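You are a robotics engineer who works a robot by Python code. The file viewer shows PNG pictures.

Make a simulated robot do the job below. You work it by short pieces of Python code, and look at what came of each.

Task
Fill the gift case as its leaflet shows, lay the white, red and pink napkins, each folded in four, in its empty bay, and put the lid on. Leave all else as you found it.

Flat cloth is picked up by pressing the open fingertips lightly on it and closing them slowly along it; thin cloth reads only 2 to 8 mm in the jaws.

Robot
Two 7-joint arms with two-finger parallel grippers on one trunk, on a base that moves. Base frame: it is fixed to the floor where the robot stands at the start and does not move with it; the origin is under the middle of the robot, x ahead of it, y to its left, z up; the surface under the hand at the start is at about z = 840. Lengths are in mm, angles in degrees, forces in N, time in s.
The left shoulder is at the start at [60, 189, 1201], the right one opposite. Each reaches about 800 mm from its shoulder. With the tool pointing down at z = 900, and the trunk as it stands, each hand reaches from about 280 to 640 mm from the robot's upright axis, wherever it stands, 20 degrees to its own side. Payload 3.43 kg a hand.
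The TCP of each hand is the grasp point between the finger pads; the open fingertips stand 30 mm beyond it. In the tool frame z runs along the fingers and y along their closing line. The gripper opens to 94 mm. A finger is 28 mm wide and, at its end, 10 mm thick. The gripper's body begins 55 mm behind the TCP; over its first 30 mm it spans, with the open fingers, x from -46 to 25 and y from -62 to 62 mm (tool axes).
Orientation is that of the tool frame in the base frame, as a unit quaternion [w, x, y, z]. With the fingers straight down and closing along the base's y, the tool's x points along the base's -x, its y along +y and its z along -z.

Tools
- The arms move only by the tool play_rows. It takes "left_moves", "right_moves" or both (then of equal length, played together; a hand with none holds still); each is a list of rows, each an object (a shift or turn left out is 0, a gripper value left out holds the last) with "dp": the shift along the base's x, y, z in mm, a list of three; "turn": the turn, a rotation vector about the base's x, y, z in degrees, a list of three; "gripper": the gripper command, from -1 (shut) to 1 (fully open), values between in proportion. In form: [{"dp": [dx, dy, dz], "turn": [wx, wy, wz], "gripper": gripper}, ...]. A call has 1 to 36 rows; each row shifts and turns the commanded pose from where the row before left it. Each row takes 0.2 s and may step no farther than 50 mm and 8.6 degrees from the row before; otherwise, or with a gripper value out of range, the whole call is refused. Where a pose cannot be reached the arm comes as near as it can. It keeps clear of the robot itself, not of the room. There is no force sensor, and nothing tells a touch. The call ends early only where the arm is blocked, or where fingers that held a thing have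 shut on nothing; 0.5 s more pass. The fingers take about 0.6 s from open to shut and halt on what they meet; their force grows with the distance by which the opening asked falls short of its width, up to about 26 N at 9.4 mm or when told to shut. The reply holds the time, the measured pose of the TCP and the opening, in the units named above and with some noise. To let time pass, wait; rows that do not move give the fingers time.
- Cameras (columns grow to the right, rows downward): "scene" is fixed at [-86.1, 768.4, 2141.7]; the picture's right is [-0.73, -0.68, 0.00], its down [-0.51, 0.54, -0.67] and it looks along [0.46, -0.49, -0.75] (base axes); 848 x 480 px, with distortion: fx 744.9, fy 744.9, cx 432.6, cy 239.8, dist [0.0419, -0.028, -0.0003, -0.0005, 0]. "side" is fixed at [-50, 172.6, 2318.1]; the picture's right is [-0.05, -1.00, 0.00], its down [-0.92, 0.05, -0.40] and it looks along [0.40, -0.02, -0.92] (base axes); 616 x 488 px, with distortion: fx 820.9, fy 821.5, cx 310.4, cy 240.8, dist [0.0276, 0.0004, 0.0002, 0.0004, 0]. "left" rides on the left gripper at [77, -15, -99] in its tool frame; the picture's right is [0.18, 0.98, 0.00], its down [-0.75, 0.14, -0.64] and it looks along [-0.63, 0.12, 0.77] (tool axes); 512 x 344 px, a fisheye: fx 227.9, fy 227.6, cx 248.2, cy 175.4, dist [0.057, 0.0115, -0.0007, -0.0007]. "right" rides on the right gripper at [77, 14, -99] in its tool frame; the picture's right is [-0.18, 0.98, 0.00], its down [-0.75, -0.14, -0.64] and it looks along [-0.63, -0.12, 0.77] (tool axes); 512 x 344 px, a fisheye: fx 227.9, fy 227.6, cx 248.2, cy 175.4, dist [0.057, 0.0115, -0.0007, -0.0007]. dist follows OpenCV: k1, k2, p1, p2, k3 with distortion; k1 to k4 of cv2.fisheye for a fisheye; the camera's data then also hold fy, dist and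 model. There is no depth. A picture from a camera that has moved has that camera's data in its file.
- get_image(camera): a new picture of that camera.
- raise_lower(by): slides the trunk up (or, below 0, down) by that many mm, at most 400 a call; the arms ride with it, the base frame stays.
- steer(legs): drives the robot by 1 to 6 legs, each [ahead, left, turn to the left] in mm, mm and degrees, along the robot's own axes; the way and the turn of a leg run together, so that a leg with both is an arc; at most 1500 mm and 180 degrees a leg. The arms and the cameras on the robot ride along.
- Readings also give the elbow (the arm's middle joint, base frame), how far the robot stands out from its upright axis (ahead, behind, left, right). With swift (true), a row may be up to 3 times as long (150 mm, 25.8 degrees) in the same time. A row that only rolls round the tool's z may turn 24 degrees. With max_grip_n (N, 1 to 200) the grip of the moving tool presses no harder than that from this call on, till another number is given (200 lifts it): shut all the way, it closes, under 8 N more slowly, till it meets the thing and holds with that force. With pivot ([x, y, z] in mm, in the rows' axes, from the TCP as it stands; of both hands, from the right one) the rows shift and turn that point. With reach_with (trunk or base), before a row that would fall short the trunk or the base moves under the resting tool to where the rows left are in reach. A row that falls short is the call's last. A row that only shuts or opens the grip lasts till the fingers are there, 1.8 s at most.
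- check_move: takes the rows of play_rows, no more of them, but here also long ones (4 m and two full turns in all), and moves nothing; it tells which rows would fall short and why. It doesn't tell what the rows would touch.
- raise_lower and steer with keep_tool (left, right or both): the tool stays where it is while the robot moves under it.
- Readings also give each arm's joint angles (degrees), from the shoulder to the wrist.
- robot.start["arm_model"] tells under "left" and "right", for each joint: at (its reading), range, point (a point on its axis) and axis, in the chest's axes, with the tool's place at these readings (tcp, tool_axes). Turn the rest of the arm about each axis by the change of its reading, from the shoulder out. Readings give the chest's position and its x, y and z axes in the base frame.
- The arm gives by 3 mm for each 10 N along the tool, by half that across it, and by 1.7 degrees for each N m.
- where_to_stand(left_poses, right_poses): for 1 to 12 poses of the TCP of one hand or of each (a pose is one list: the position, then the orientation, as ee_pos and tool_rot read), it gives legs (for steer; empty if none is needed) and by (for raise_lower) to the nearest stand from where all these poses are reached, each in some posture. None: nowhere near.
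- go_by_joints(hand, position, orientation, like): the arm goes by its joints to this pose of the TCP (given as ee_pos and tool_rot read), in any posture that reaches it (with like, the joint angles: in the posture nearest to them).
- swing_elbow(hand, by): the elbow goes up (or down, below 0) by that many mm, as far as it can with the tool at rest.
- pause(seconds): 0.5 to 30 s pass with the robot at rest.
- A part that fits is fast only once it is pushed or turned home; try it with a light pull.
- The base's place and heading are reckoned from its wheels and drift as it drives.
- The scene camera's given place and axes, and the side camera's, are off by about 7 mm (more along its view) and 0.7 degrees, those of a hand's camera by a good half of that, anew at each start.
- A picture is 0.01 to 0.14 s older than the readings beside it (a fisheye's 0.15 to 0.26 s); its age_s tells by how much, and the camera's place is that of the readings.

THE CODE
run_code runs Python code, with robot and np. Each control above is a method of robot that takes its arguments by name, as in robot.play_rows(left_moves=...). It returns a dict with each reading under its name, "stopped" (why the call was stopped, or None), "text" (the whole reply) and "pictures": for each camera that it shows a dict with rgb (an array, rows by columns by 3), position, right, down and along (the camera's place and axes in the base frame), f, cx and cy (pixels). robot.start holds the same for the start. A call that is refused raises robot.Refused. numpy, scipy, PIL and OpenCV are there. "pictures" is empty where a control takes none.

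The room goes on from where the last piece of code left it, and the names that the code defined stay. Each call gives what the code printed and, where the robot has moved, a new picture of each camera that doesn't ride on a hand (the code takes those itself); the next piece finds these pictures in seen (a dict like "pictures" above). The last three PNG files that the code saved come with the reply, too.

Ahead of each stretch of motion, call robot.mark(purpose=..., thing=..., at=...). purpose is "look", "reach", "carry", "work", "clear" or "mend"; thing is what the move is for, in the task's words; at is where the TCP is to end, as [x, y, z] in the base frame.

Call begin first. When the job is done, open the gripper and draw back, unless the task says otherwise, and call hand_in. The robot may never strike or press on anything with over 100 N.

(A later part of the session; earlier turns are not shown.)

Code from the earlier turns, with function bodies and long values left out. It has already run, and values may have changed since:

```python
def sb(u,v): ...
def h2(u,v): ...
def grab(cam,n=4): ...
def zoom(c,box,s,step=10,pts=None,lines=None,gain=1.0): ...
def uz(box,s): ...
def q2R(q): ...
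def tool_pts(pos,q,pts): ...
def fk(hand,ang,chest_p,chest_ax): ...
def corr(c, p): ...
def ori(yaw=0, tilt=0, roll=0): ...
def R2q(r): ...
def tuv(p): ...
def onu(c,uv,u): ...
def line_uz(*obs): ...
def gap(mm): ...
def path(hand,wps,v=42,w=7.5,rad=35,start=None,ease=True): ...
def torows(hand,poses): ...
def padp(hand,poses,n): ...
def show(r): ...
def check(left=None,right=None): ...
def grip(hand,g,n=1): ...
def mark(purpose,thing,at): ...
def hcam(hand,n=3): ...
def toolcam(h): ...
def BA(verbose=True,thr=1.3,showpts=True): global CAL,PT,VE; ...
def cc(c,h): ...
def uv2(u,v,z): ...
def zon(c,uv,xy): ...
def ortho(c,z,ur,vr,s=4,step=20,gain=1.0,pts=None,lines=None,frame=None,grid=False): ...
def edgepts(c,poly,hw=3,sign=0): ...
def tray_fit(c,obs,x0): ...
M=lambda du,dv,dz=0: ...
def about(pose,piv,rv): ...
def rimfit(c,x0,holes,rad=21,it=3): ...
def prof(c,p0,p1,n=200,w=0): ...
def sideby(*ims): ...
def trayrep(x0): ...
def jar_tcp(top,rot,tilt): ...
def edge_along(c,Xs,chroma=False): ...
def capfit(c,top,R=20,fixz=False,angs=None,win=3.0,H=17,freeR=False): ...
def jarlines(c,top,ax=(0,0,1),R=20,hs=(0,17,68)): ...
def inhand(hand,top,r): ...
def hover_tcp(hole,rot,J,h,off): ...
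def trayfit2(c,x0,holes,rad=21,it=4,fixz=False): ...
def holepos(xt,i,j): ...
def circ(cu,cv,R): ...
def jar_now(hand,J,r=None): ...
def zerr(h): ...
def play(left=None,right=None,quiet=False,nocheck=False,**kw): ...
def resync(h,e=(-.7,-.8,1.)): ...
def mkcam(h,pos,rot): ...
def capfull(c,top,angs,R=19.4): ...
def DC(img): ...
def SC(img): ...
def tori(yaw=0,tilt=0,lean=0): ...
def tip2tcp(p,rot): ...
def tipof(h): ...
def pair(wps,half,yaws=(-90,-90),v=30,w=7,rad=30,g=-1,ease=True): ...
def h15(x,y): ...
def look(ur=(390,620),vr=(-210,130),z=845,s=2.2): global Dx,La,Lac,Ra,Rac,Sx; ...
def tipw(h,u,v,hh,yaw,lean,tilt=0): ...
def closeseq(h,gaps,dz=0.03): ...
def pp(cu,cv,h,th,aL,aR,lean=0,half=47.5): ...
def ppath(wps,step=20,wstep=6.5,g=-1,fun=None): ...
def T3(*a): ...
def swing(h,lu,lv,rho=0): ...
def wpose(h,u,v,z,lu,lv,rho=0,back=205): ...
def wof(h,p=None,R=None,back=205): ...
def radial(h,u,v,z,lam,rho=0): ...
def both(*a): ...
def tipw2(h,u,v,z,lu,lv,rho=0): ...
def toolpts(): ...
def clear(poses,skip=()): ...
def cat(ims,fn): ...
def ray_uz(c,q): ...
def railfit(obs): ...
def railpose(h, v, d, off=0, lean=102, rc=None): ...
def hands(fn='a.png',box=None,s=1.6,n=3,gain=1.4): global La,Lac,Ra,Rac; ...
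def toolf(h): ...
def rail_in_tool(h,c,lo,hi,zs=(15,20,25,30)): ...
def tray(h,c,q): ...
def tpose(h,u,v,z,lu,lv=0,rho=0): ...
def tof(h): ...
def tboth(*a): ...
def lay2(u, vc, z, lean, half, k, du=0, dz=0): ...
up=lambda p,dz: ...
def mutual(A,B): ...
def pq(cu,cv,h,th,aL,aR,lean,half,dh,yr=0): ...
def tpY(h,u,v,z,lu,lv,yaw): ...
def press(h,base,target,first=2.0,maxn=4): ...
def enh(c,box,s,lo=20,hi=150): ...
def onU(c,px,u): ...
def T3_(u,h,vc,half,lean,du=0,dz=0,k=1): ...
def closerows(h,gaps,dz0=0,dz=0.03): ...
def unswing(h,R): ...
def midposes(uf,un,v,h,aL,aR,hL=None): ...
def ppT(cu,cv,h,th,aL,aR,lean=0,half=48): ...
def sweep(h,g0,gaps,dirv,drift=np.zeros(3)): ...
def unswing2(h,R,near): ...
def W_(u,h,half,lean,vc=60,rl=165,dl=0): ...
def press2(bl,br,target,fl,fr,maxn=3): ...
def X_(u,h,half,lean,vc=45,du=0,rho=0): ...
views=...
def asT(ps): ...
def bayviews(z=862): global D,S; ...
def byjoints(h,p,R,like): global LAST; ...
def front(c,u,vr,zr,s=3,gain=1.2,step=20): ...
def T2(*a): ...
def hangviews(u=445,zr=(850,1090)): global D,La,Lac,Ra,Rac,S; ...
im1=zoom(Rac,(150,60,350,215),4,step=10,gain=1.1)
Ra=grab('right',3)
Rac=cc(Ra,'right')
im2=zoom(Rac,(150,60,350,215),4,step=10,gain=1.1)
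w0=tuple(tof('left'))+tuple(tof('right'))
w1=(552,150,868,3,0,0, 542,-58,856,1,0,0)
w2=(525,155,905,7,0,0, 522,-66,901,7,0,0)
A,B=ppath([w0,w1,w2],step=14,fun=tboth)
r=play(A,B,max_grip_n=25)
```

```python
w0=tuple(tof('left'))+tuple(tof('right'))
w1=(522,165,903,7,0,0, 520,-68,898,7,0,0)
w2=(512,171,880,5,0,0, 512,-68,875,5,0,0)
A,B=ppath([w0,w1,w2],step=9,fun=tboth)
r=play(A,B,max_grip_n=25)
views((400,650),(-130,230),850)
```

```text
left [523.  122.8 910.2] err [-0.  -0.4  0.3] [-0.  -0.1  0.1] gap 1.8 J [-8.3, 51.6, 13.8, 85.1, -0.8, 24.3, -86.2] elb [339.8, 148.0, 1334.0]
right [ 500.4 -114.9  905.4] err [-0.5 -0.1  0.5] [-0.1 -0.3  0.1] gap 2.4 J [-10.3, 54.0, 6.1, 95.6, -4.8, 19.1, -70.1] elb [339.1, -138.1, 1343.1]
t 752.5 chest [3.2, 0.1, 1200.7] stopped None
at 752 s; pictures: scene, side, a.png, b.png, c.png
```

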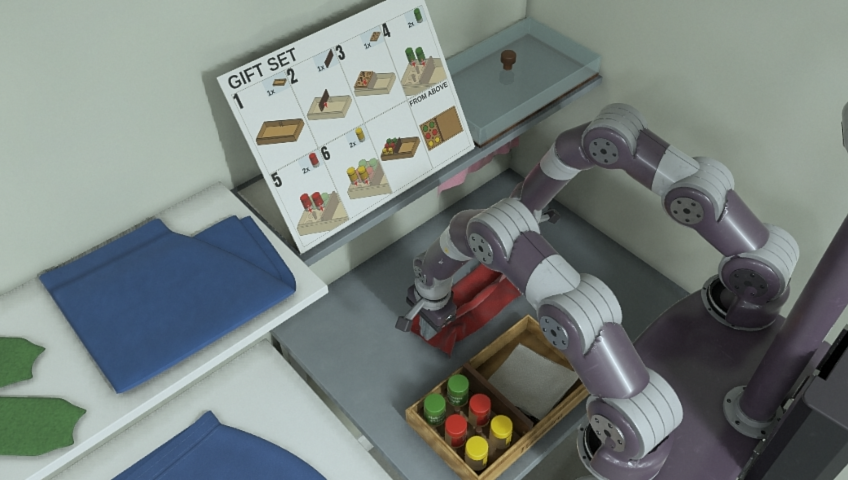

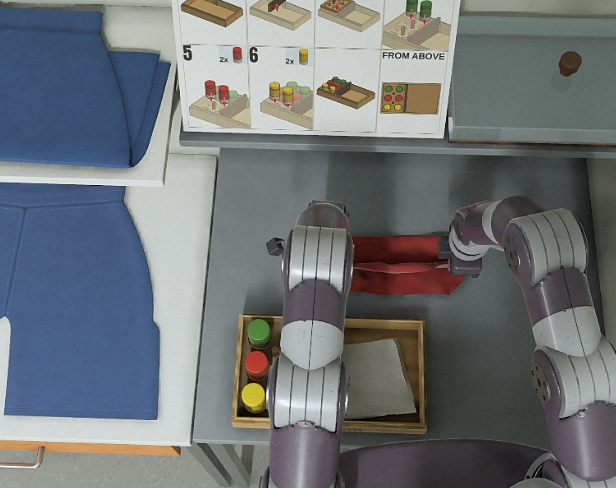

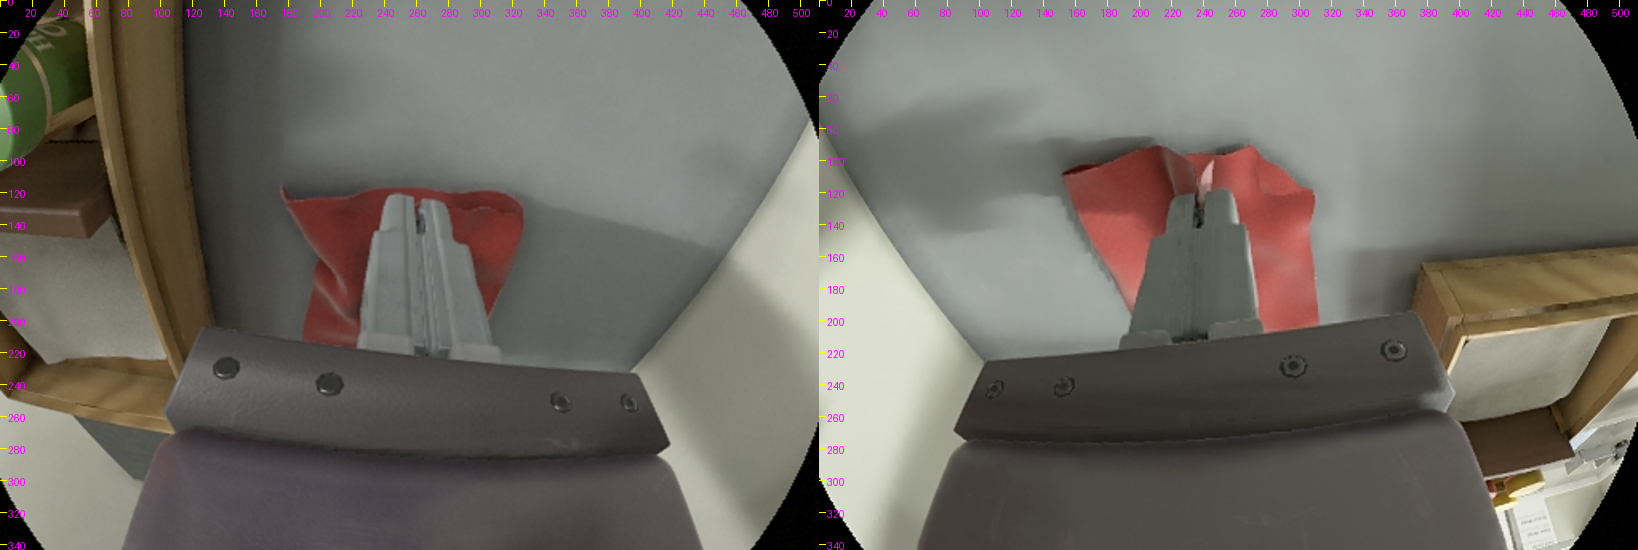

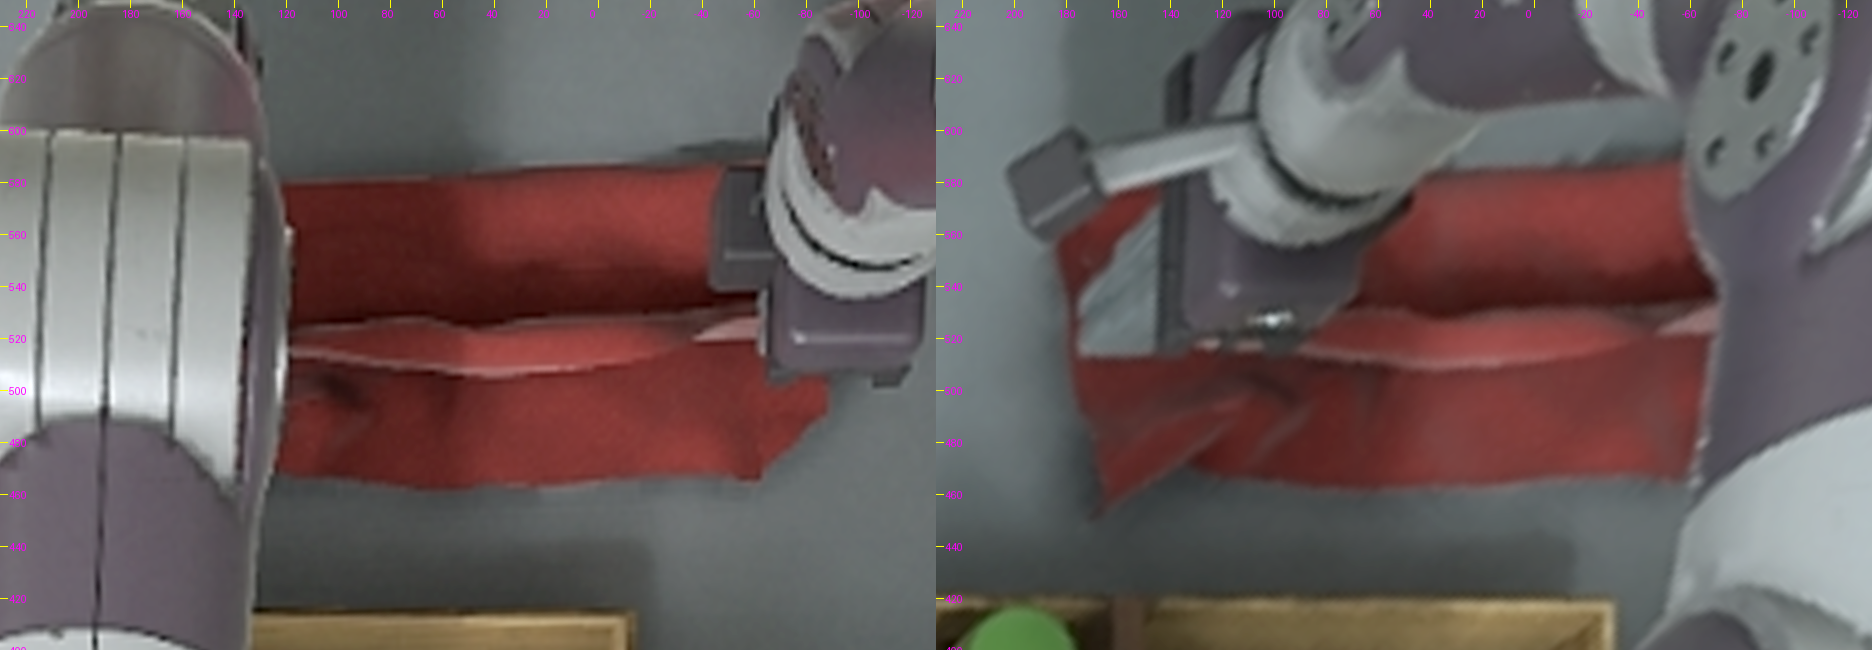

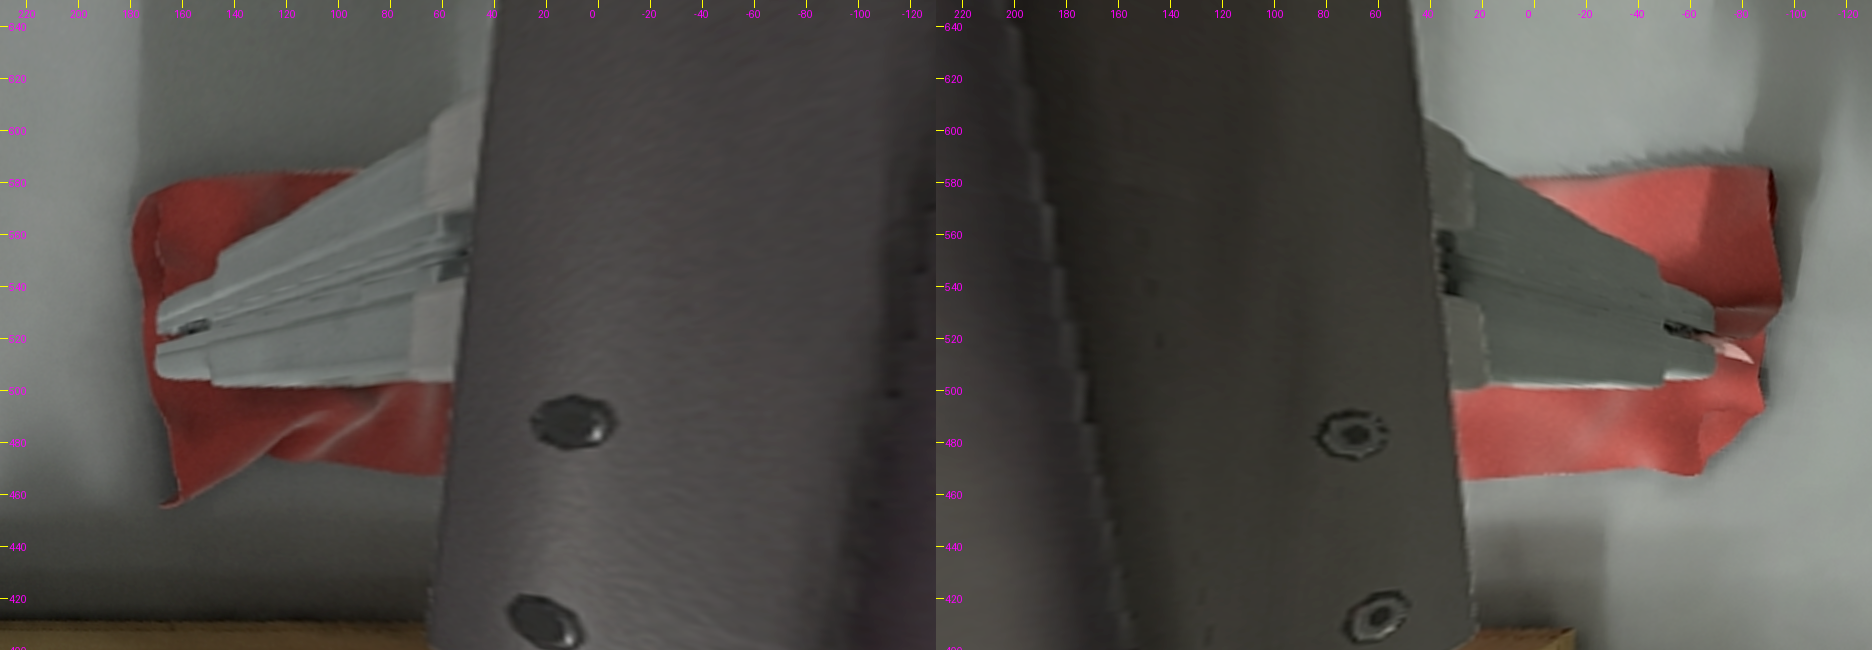

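```python
def Y_(u,h,lean,vl=170,vr=-67,du=0): return (u-du,vl,840+h+3.5,lean,0,0,u+du,vr,840+h-0.5,lean,0,0)
w0=tuple(tof('left'))+tuple(tof('right'))
out=[w0,Y_(545,66,14),Y_(585,92,24),Y_(614,80,27)]
A,B=ppath(out,step=16,fun=tboth)
print(len(A),min(mutual(A,B)),clear(A),clear(B),check(A,B)[:300])
```

```text
9 141 {'shelf': (37, 6), 'leaflet': (48, 5), 'wshelf': (191, 5), 'wall': (463, 7), 'case': (79, 0), 'jars': (72, 0), 'table': (42, 0)} {'shelf': (40, 6), 'leaflet': (69, 6), 'wshelf': (423, 5), 'wall': (178, 0), 'case': (75, 0), 'jars': (211, 0), 'table': (37, 0)} every row is in reach
at 752 s; pictures: scene, side
```

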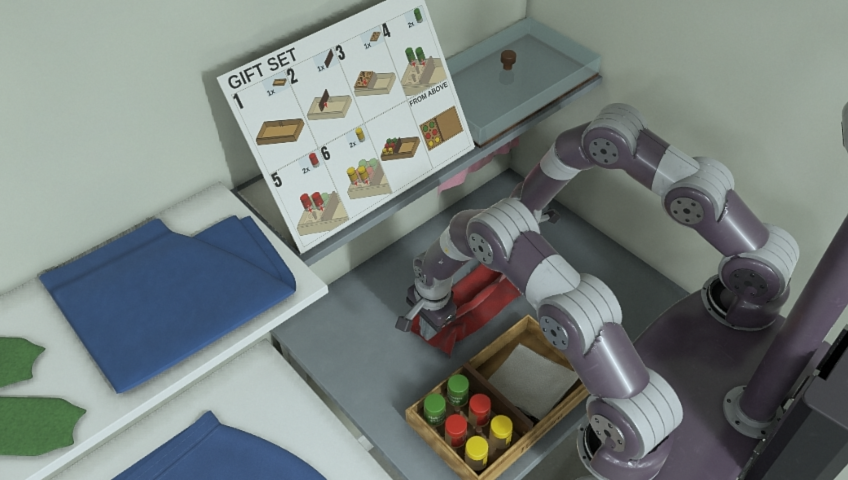

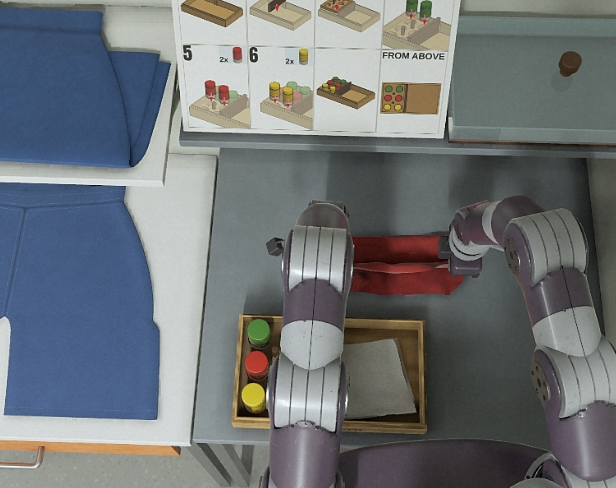

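```python
mark('work','red napkin',A[-1][0])
r=play(A,B,max_grip_n=25)
views((400,650),(-130,230),843)
```

```text
left [613.  113.7 950.7] err [-0.5 -0.1  0.5] [ 0.   0.1 -0. ] gap 1.8 J [-8.3, 50.3, 14.5, 80.7, -10.7, 7.5, -76.7] elb [337.9, 148.0, 1339.0]
right [ 591.9 -122.9  946.2] err [ 0.3 -0.7 -0. ] [ 0.  -0.1 -0. ] gap 2.4 J [-9.7, 44.6, 22.9, 81.0, -53.0, 8.5, -23.8] elb [326.9, -143.0, 1343.0]
t 754.8 chest [3.4, -0.0, 1200.7] stopped None
at 755 s; pictures: scene, side, a.png, b.png, c.png
```

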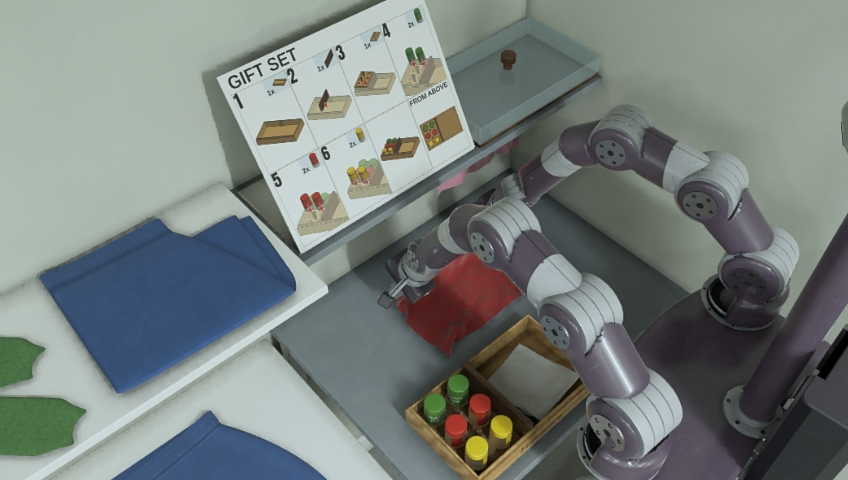

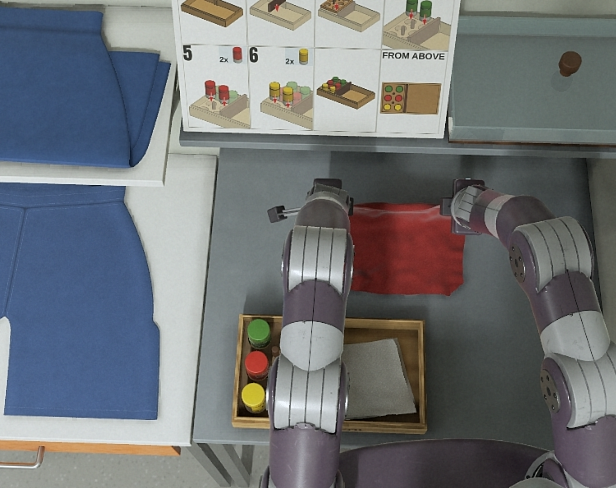

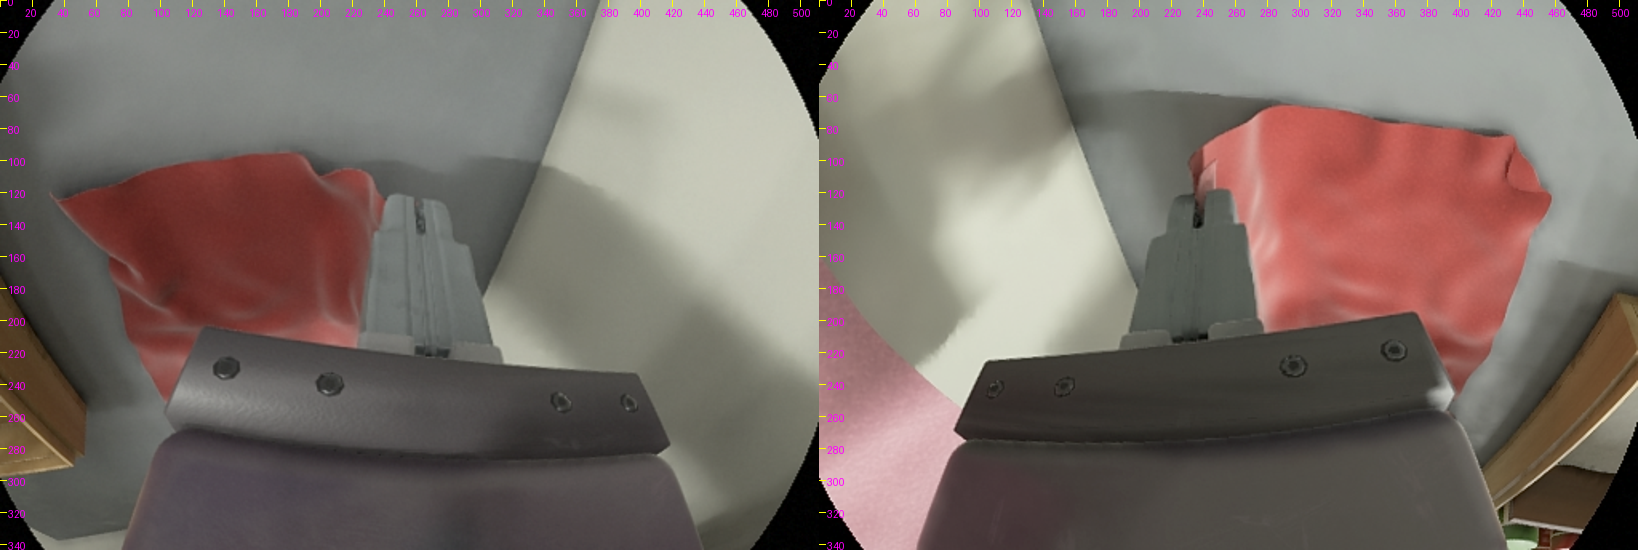

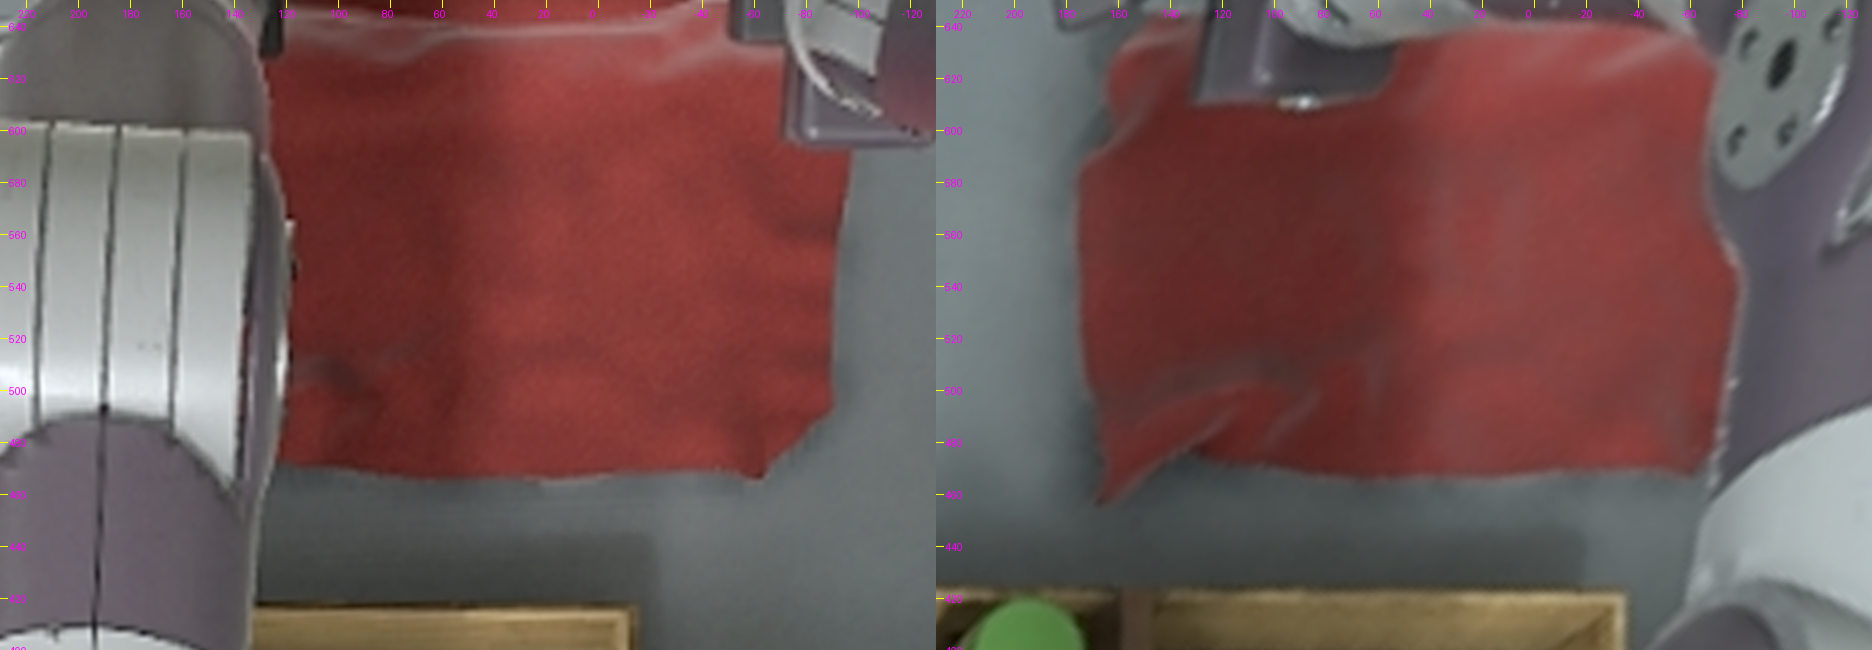

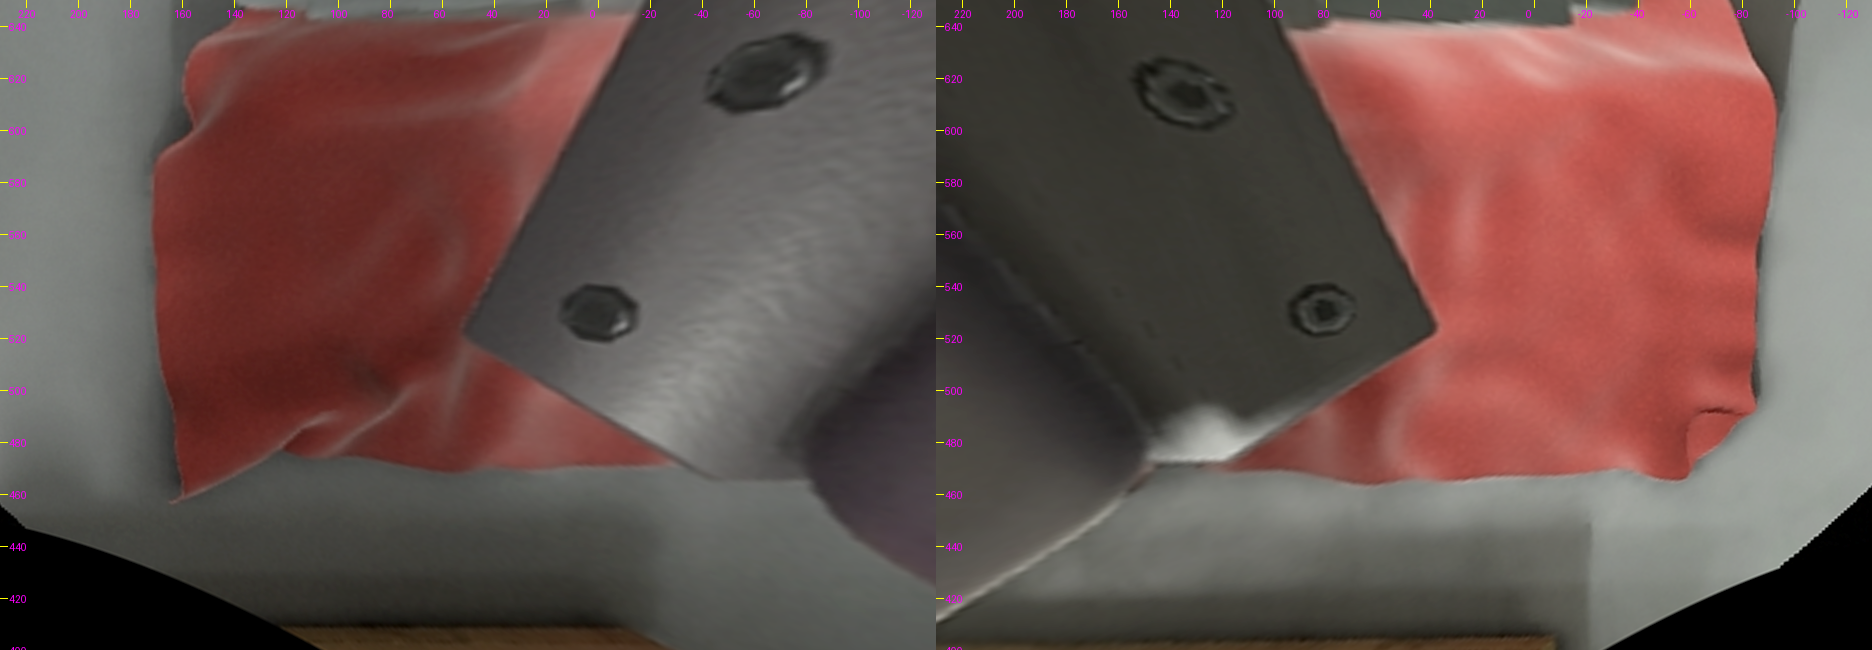

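```python
w0=tuple(tof('left'))+tuple(tof('right'))
back=[w0,Y_(592,62,21),Y_(564,38,13),Y_(536,19,5),Y_(527,14,2)]
A,B=ppath(back,step=13,fun=tboth)
print(len(A),min(mutual(A,B)),clear(A),clear(B))
mark('work','red napkin',A[-1][0])
r=play(A,B,max_grip_n=25)
views((400,650),(-130,230),845)
```

```text
10 141 {'shelf': (42, 0), 'leaflet': (56, 0), 'wshelf': (198, 0), 'wall': (463, 0), 'case': (73, 9), 'jars': (76, 9), 'table': (17, 9)} {'shelf': (46, 0), 'leaflet': (75, 0), 'wshelf': (427, 0), 'wall': (179, 7), 'case': (71, 9), 'jars': (213, 9), 'table': (13, 9)}
left [539.1 121.2 888.7] err [-0.3  0.5  1.2] [-0.1  0.2  0. ] gap 1.8 J [-8.1, 59.3, 11.2, 76.3, 0.0, 31.2, -87.2] elb [354.9, 146.9, 1303.2]
right [ 517.1 -115.6  883.8] err [-0.4 -0.3  0.3] [-0.1 -0.1 -0.1] gap 2.2 J [-9.4, 61.5, 2.9, 88.2, -1.2, 25.3, -74.1] elb [354.0, -140.1, 1314.1]
t 757.1 chest [3.4, 0.1, 1200.7] stopped None
at 757 s; pictures: scene, side, a.png, b.png, c.png
```

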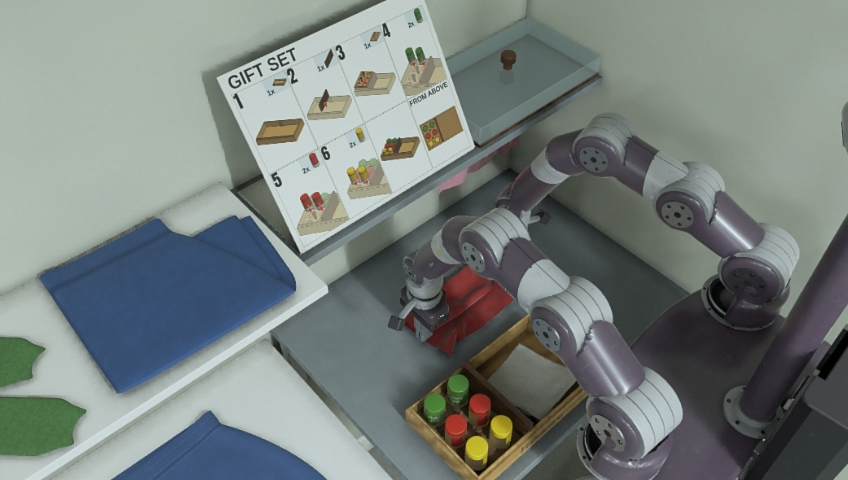

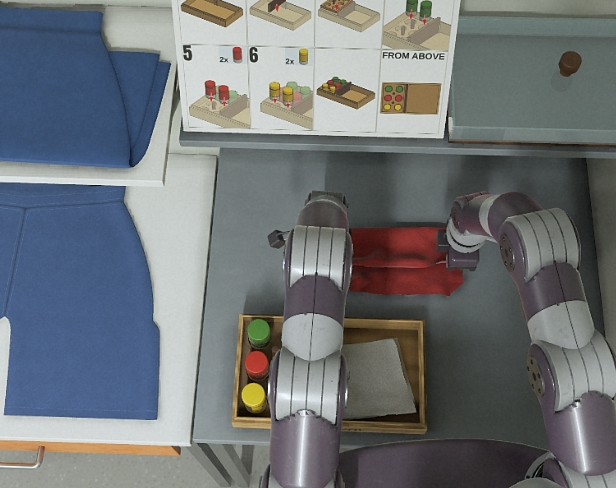

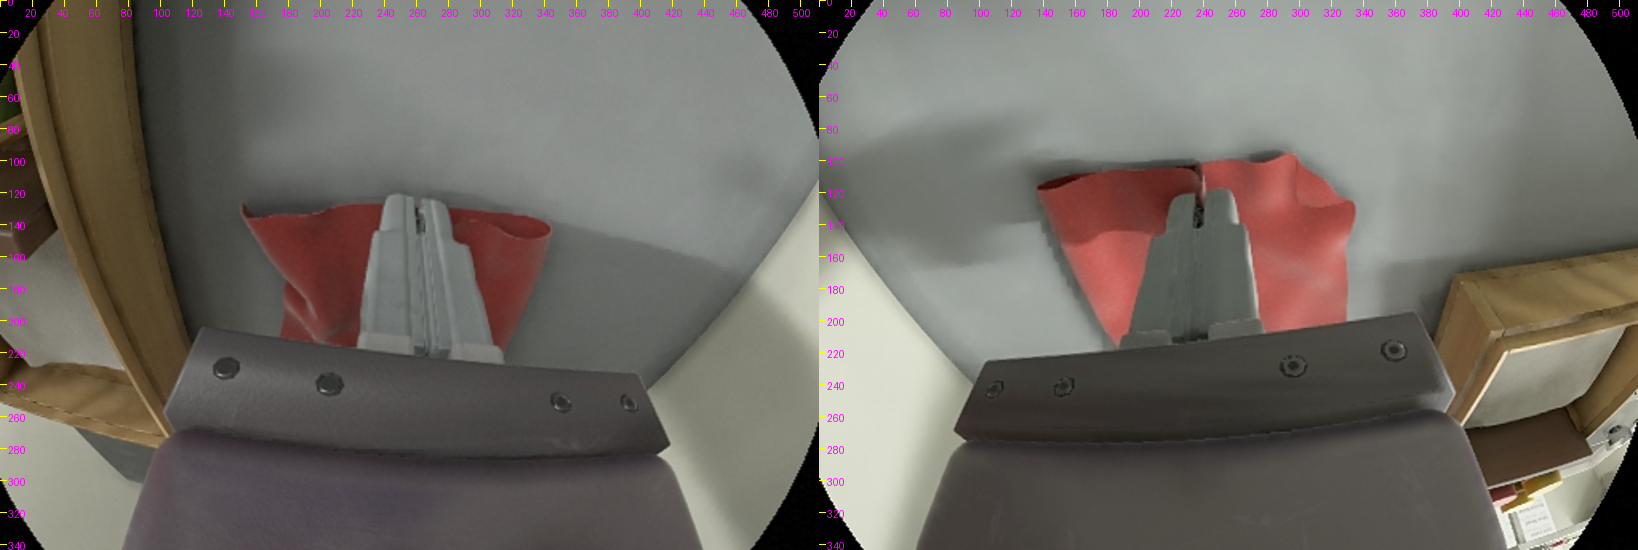

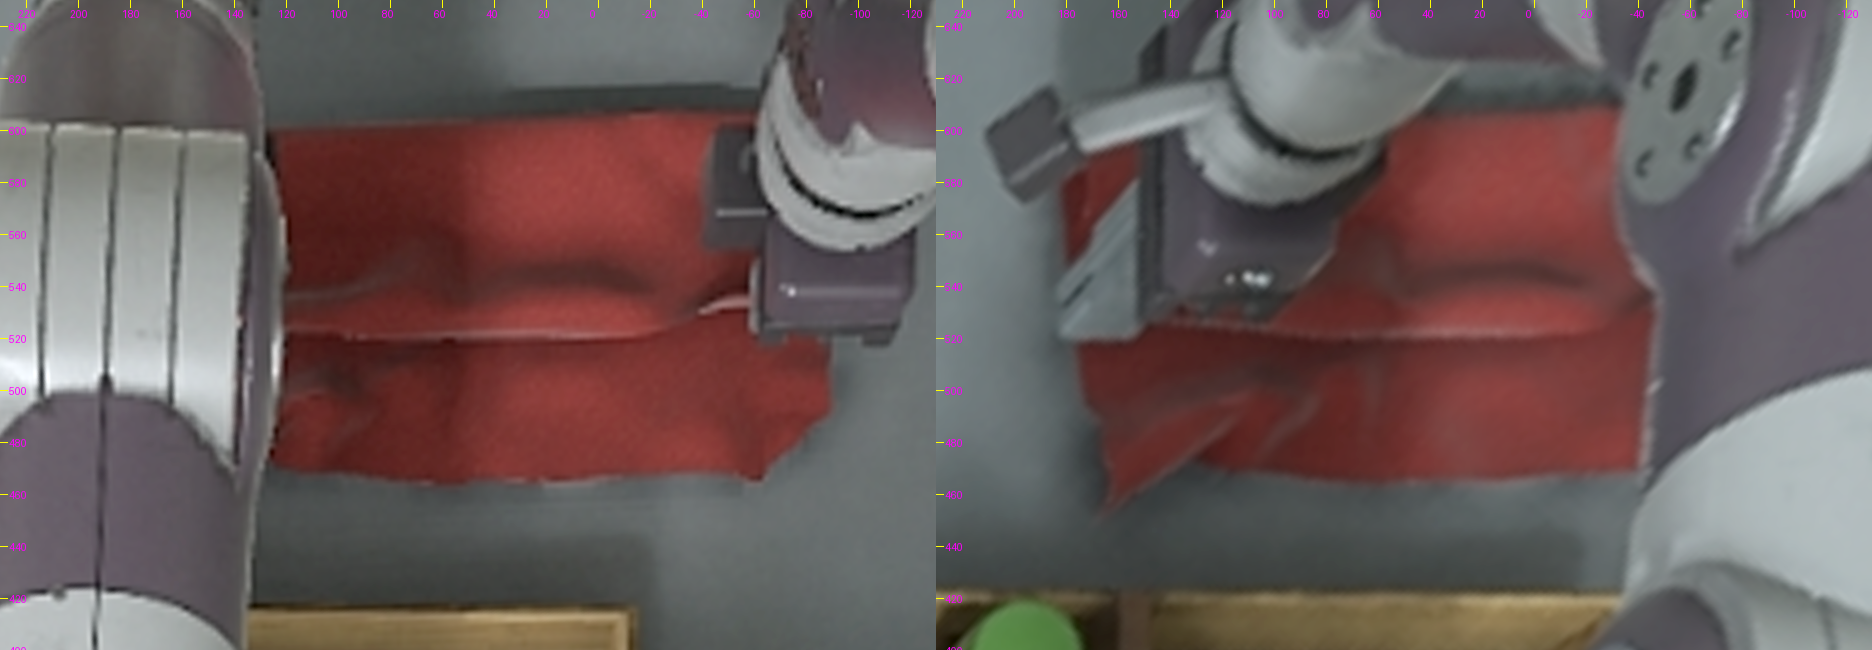

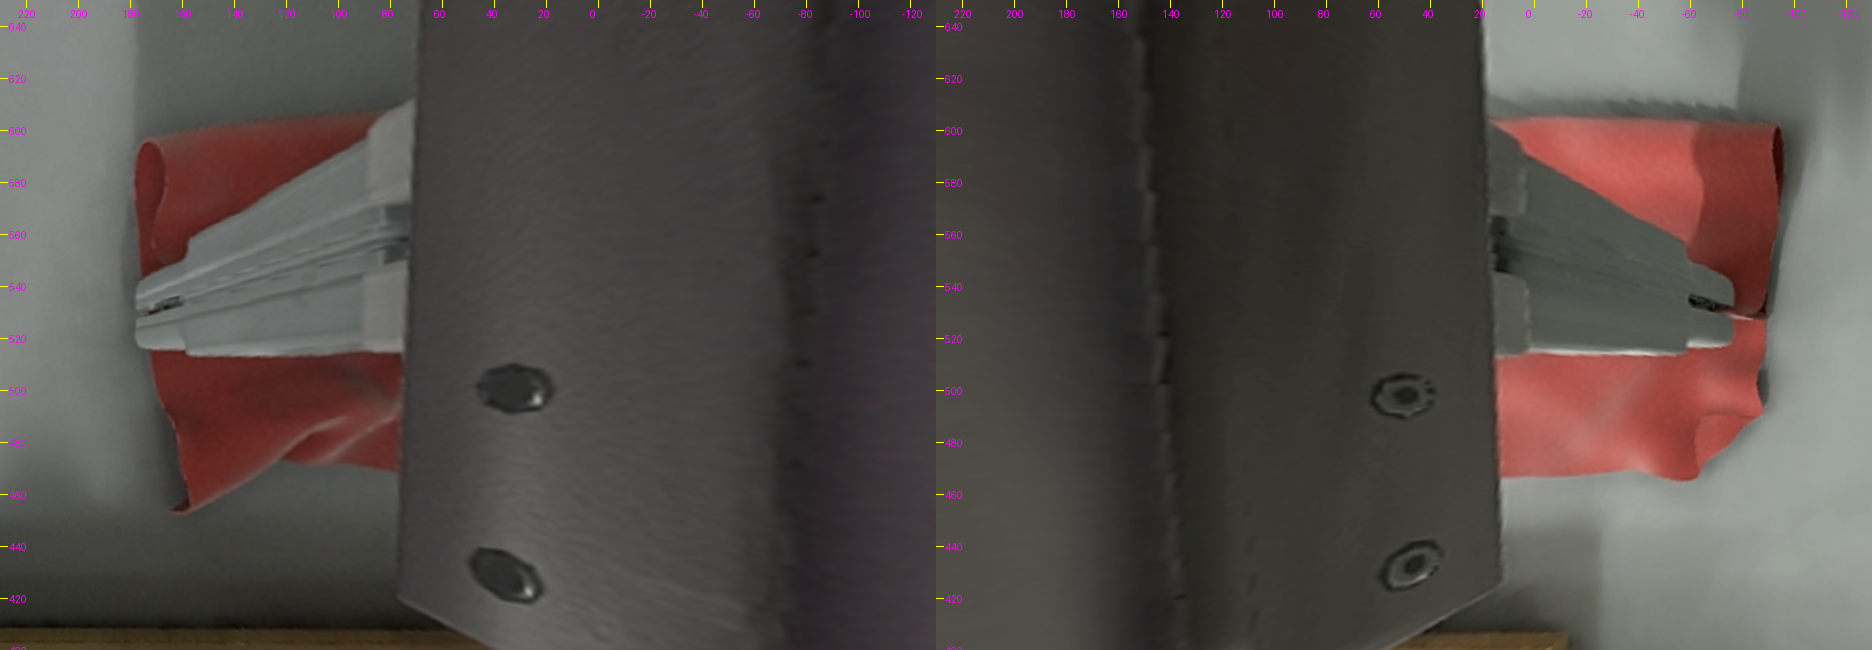

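```python
Ra=grab('right',8); Rac=cc(Ra,'right'); La=grab('left',8); Lac=cc(La,'left'); S=SC(grab('scene',8))
cat([zoom(Lac,(215,100,315,180),8,step=10,gain=1.5),zoom(Rac,(190,85,290,165),8,step=10,gain=1.1)],'a.png')
cat([zoom(S,(410,255,530,360),9,step=10,gain=1.3)],'b.png')
```

```text
at 757 s; pictures: a.png, b.png
```

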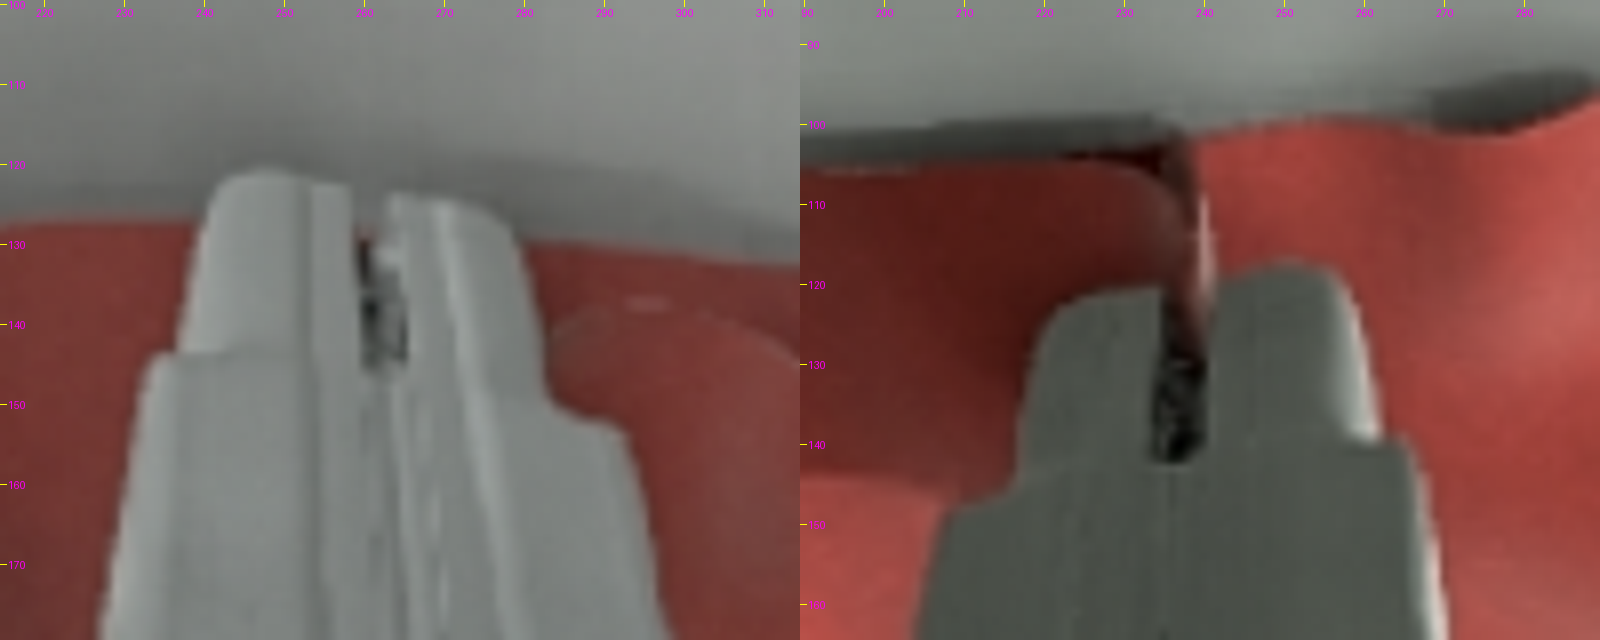

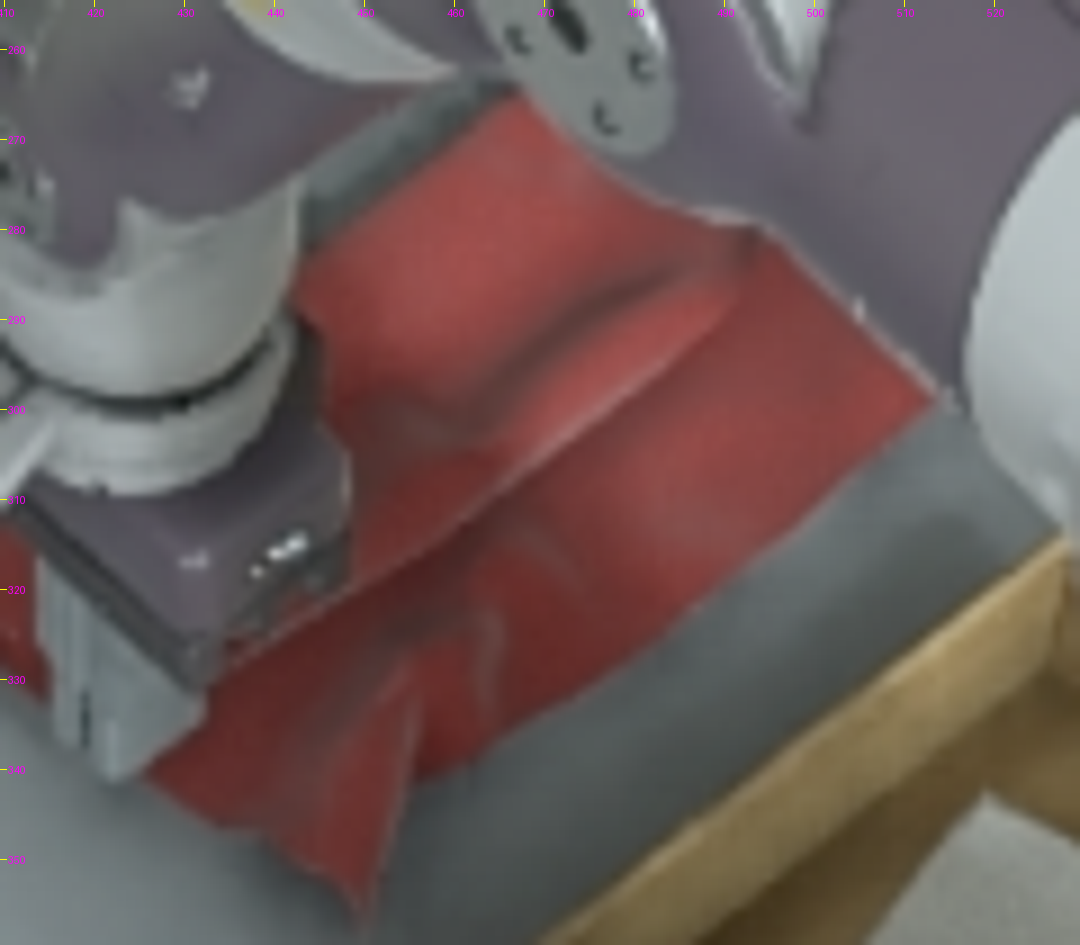

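```python
w0=tuple(tof('left'))+tuple(tof('right'))
back=[w0,Y_(523,16,-9,vl=168,vr=-66),Y_(525,10,-9,vl=168,vr=-66),Y_(530,4.5,-5,vl=168,vr=-66)]
A,B=ppath(back,step=6,wstep=4.5,fun=tboth)
print(len(A),min(mutual(A,B)),clear(A),clear(B),check(A,B)[:200])
r=play(A,B,max_grip_n=25)
views((400,650),(-130,230),845)
cat([zoom(Lac,(140,90,360,220),3.7,step=10,gain=1.5),zoom(Rac,(130,80,350,210),3.7,step=10,gain=1.1)],'a.png')
```

```text
7 138 {'shelf': (93, 2), 'leaflet': (108, 2), 'wshelf': (214, 0), 'wall': (461, 2), 'case': (76, 0), 'jars': (79, 0), 'table': (6, 6)} {'shelf': (97, 2), 'leaflet': (114, 2), 'wshelf': (434, 1), 'wall': (179, 0), 'case': (74, 0), 'jars': (213, 0), 'table': (2, 6)} every row is in reach
left [545.1 117.5 879.2] err [-0.8 -0.6  1.3] [0.  0.3 0. ] gap 1.8 J [-8.3, 67.2, 7.1, 66.4, 0.4, 44.5, -87.3] elb [365.1, 144.0, 1271.9]
right [ 523.8 -114.8  874. ] err [-0.4  0.1  0.1] [-0.1  0.2 -0.1] gap 2.4 J [-8.6, 68.2, 0.0, 78.4, 1.9, 38.3, -77.6] elb [363.9, -143.0, 1287.0]
t 758.9 chest [3.0, -0.1, 1200.7] stopped None
at 759 s; pictures: scene, side, b.png, c.png, a.png
```

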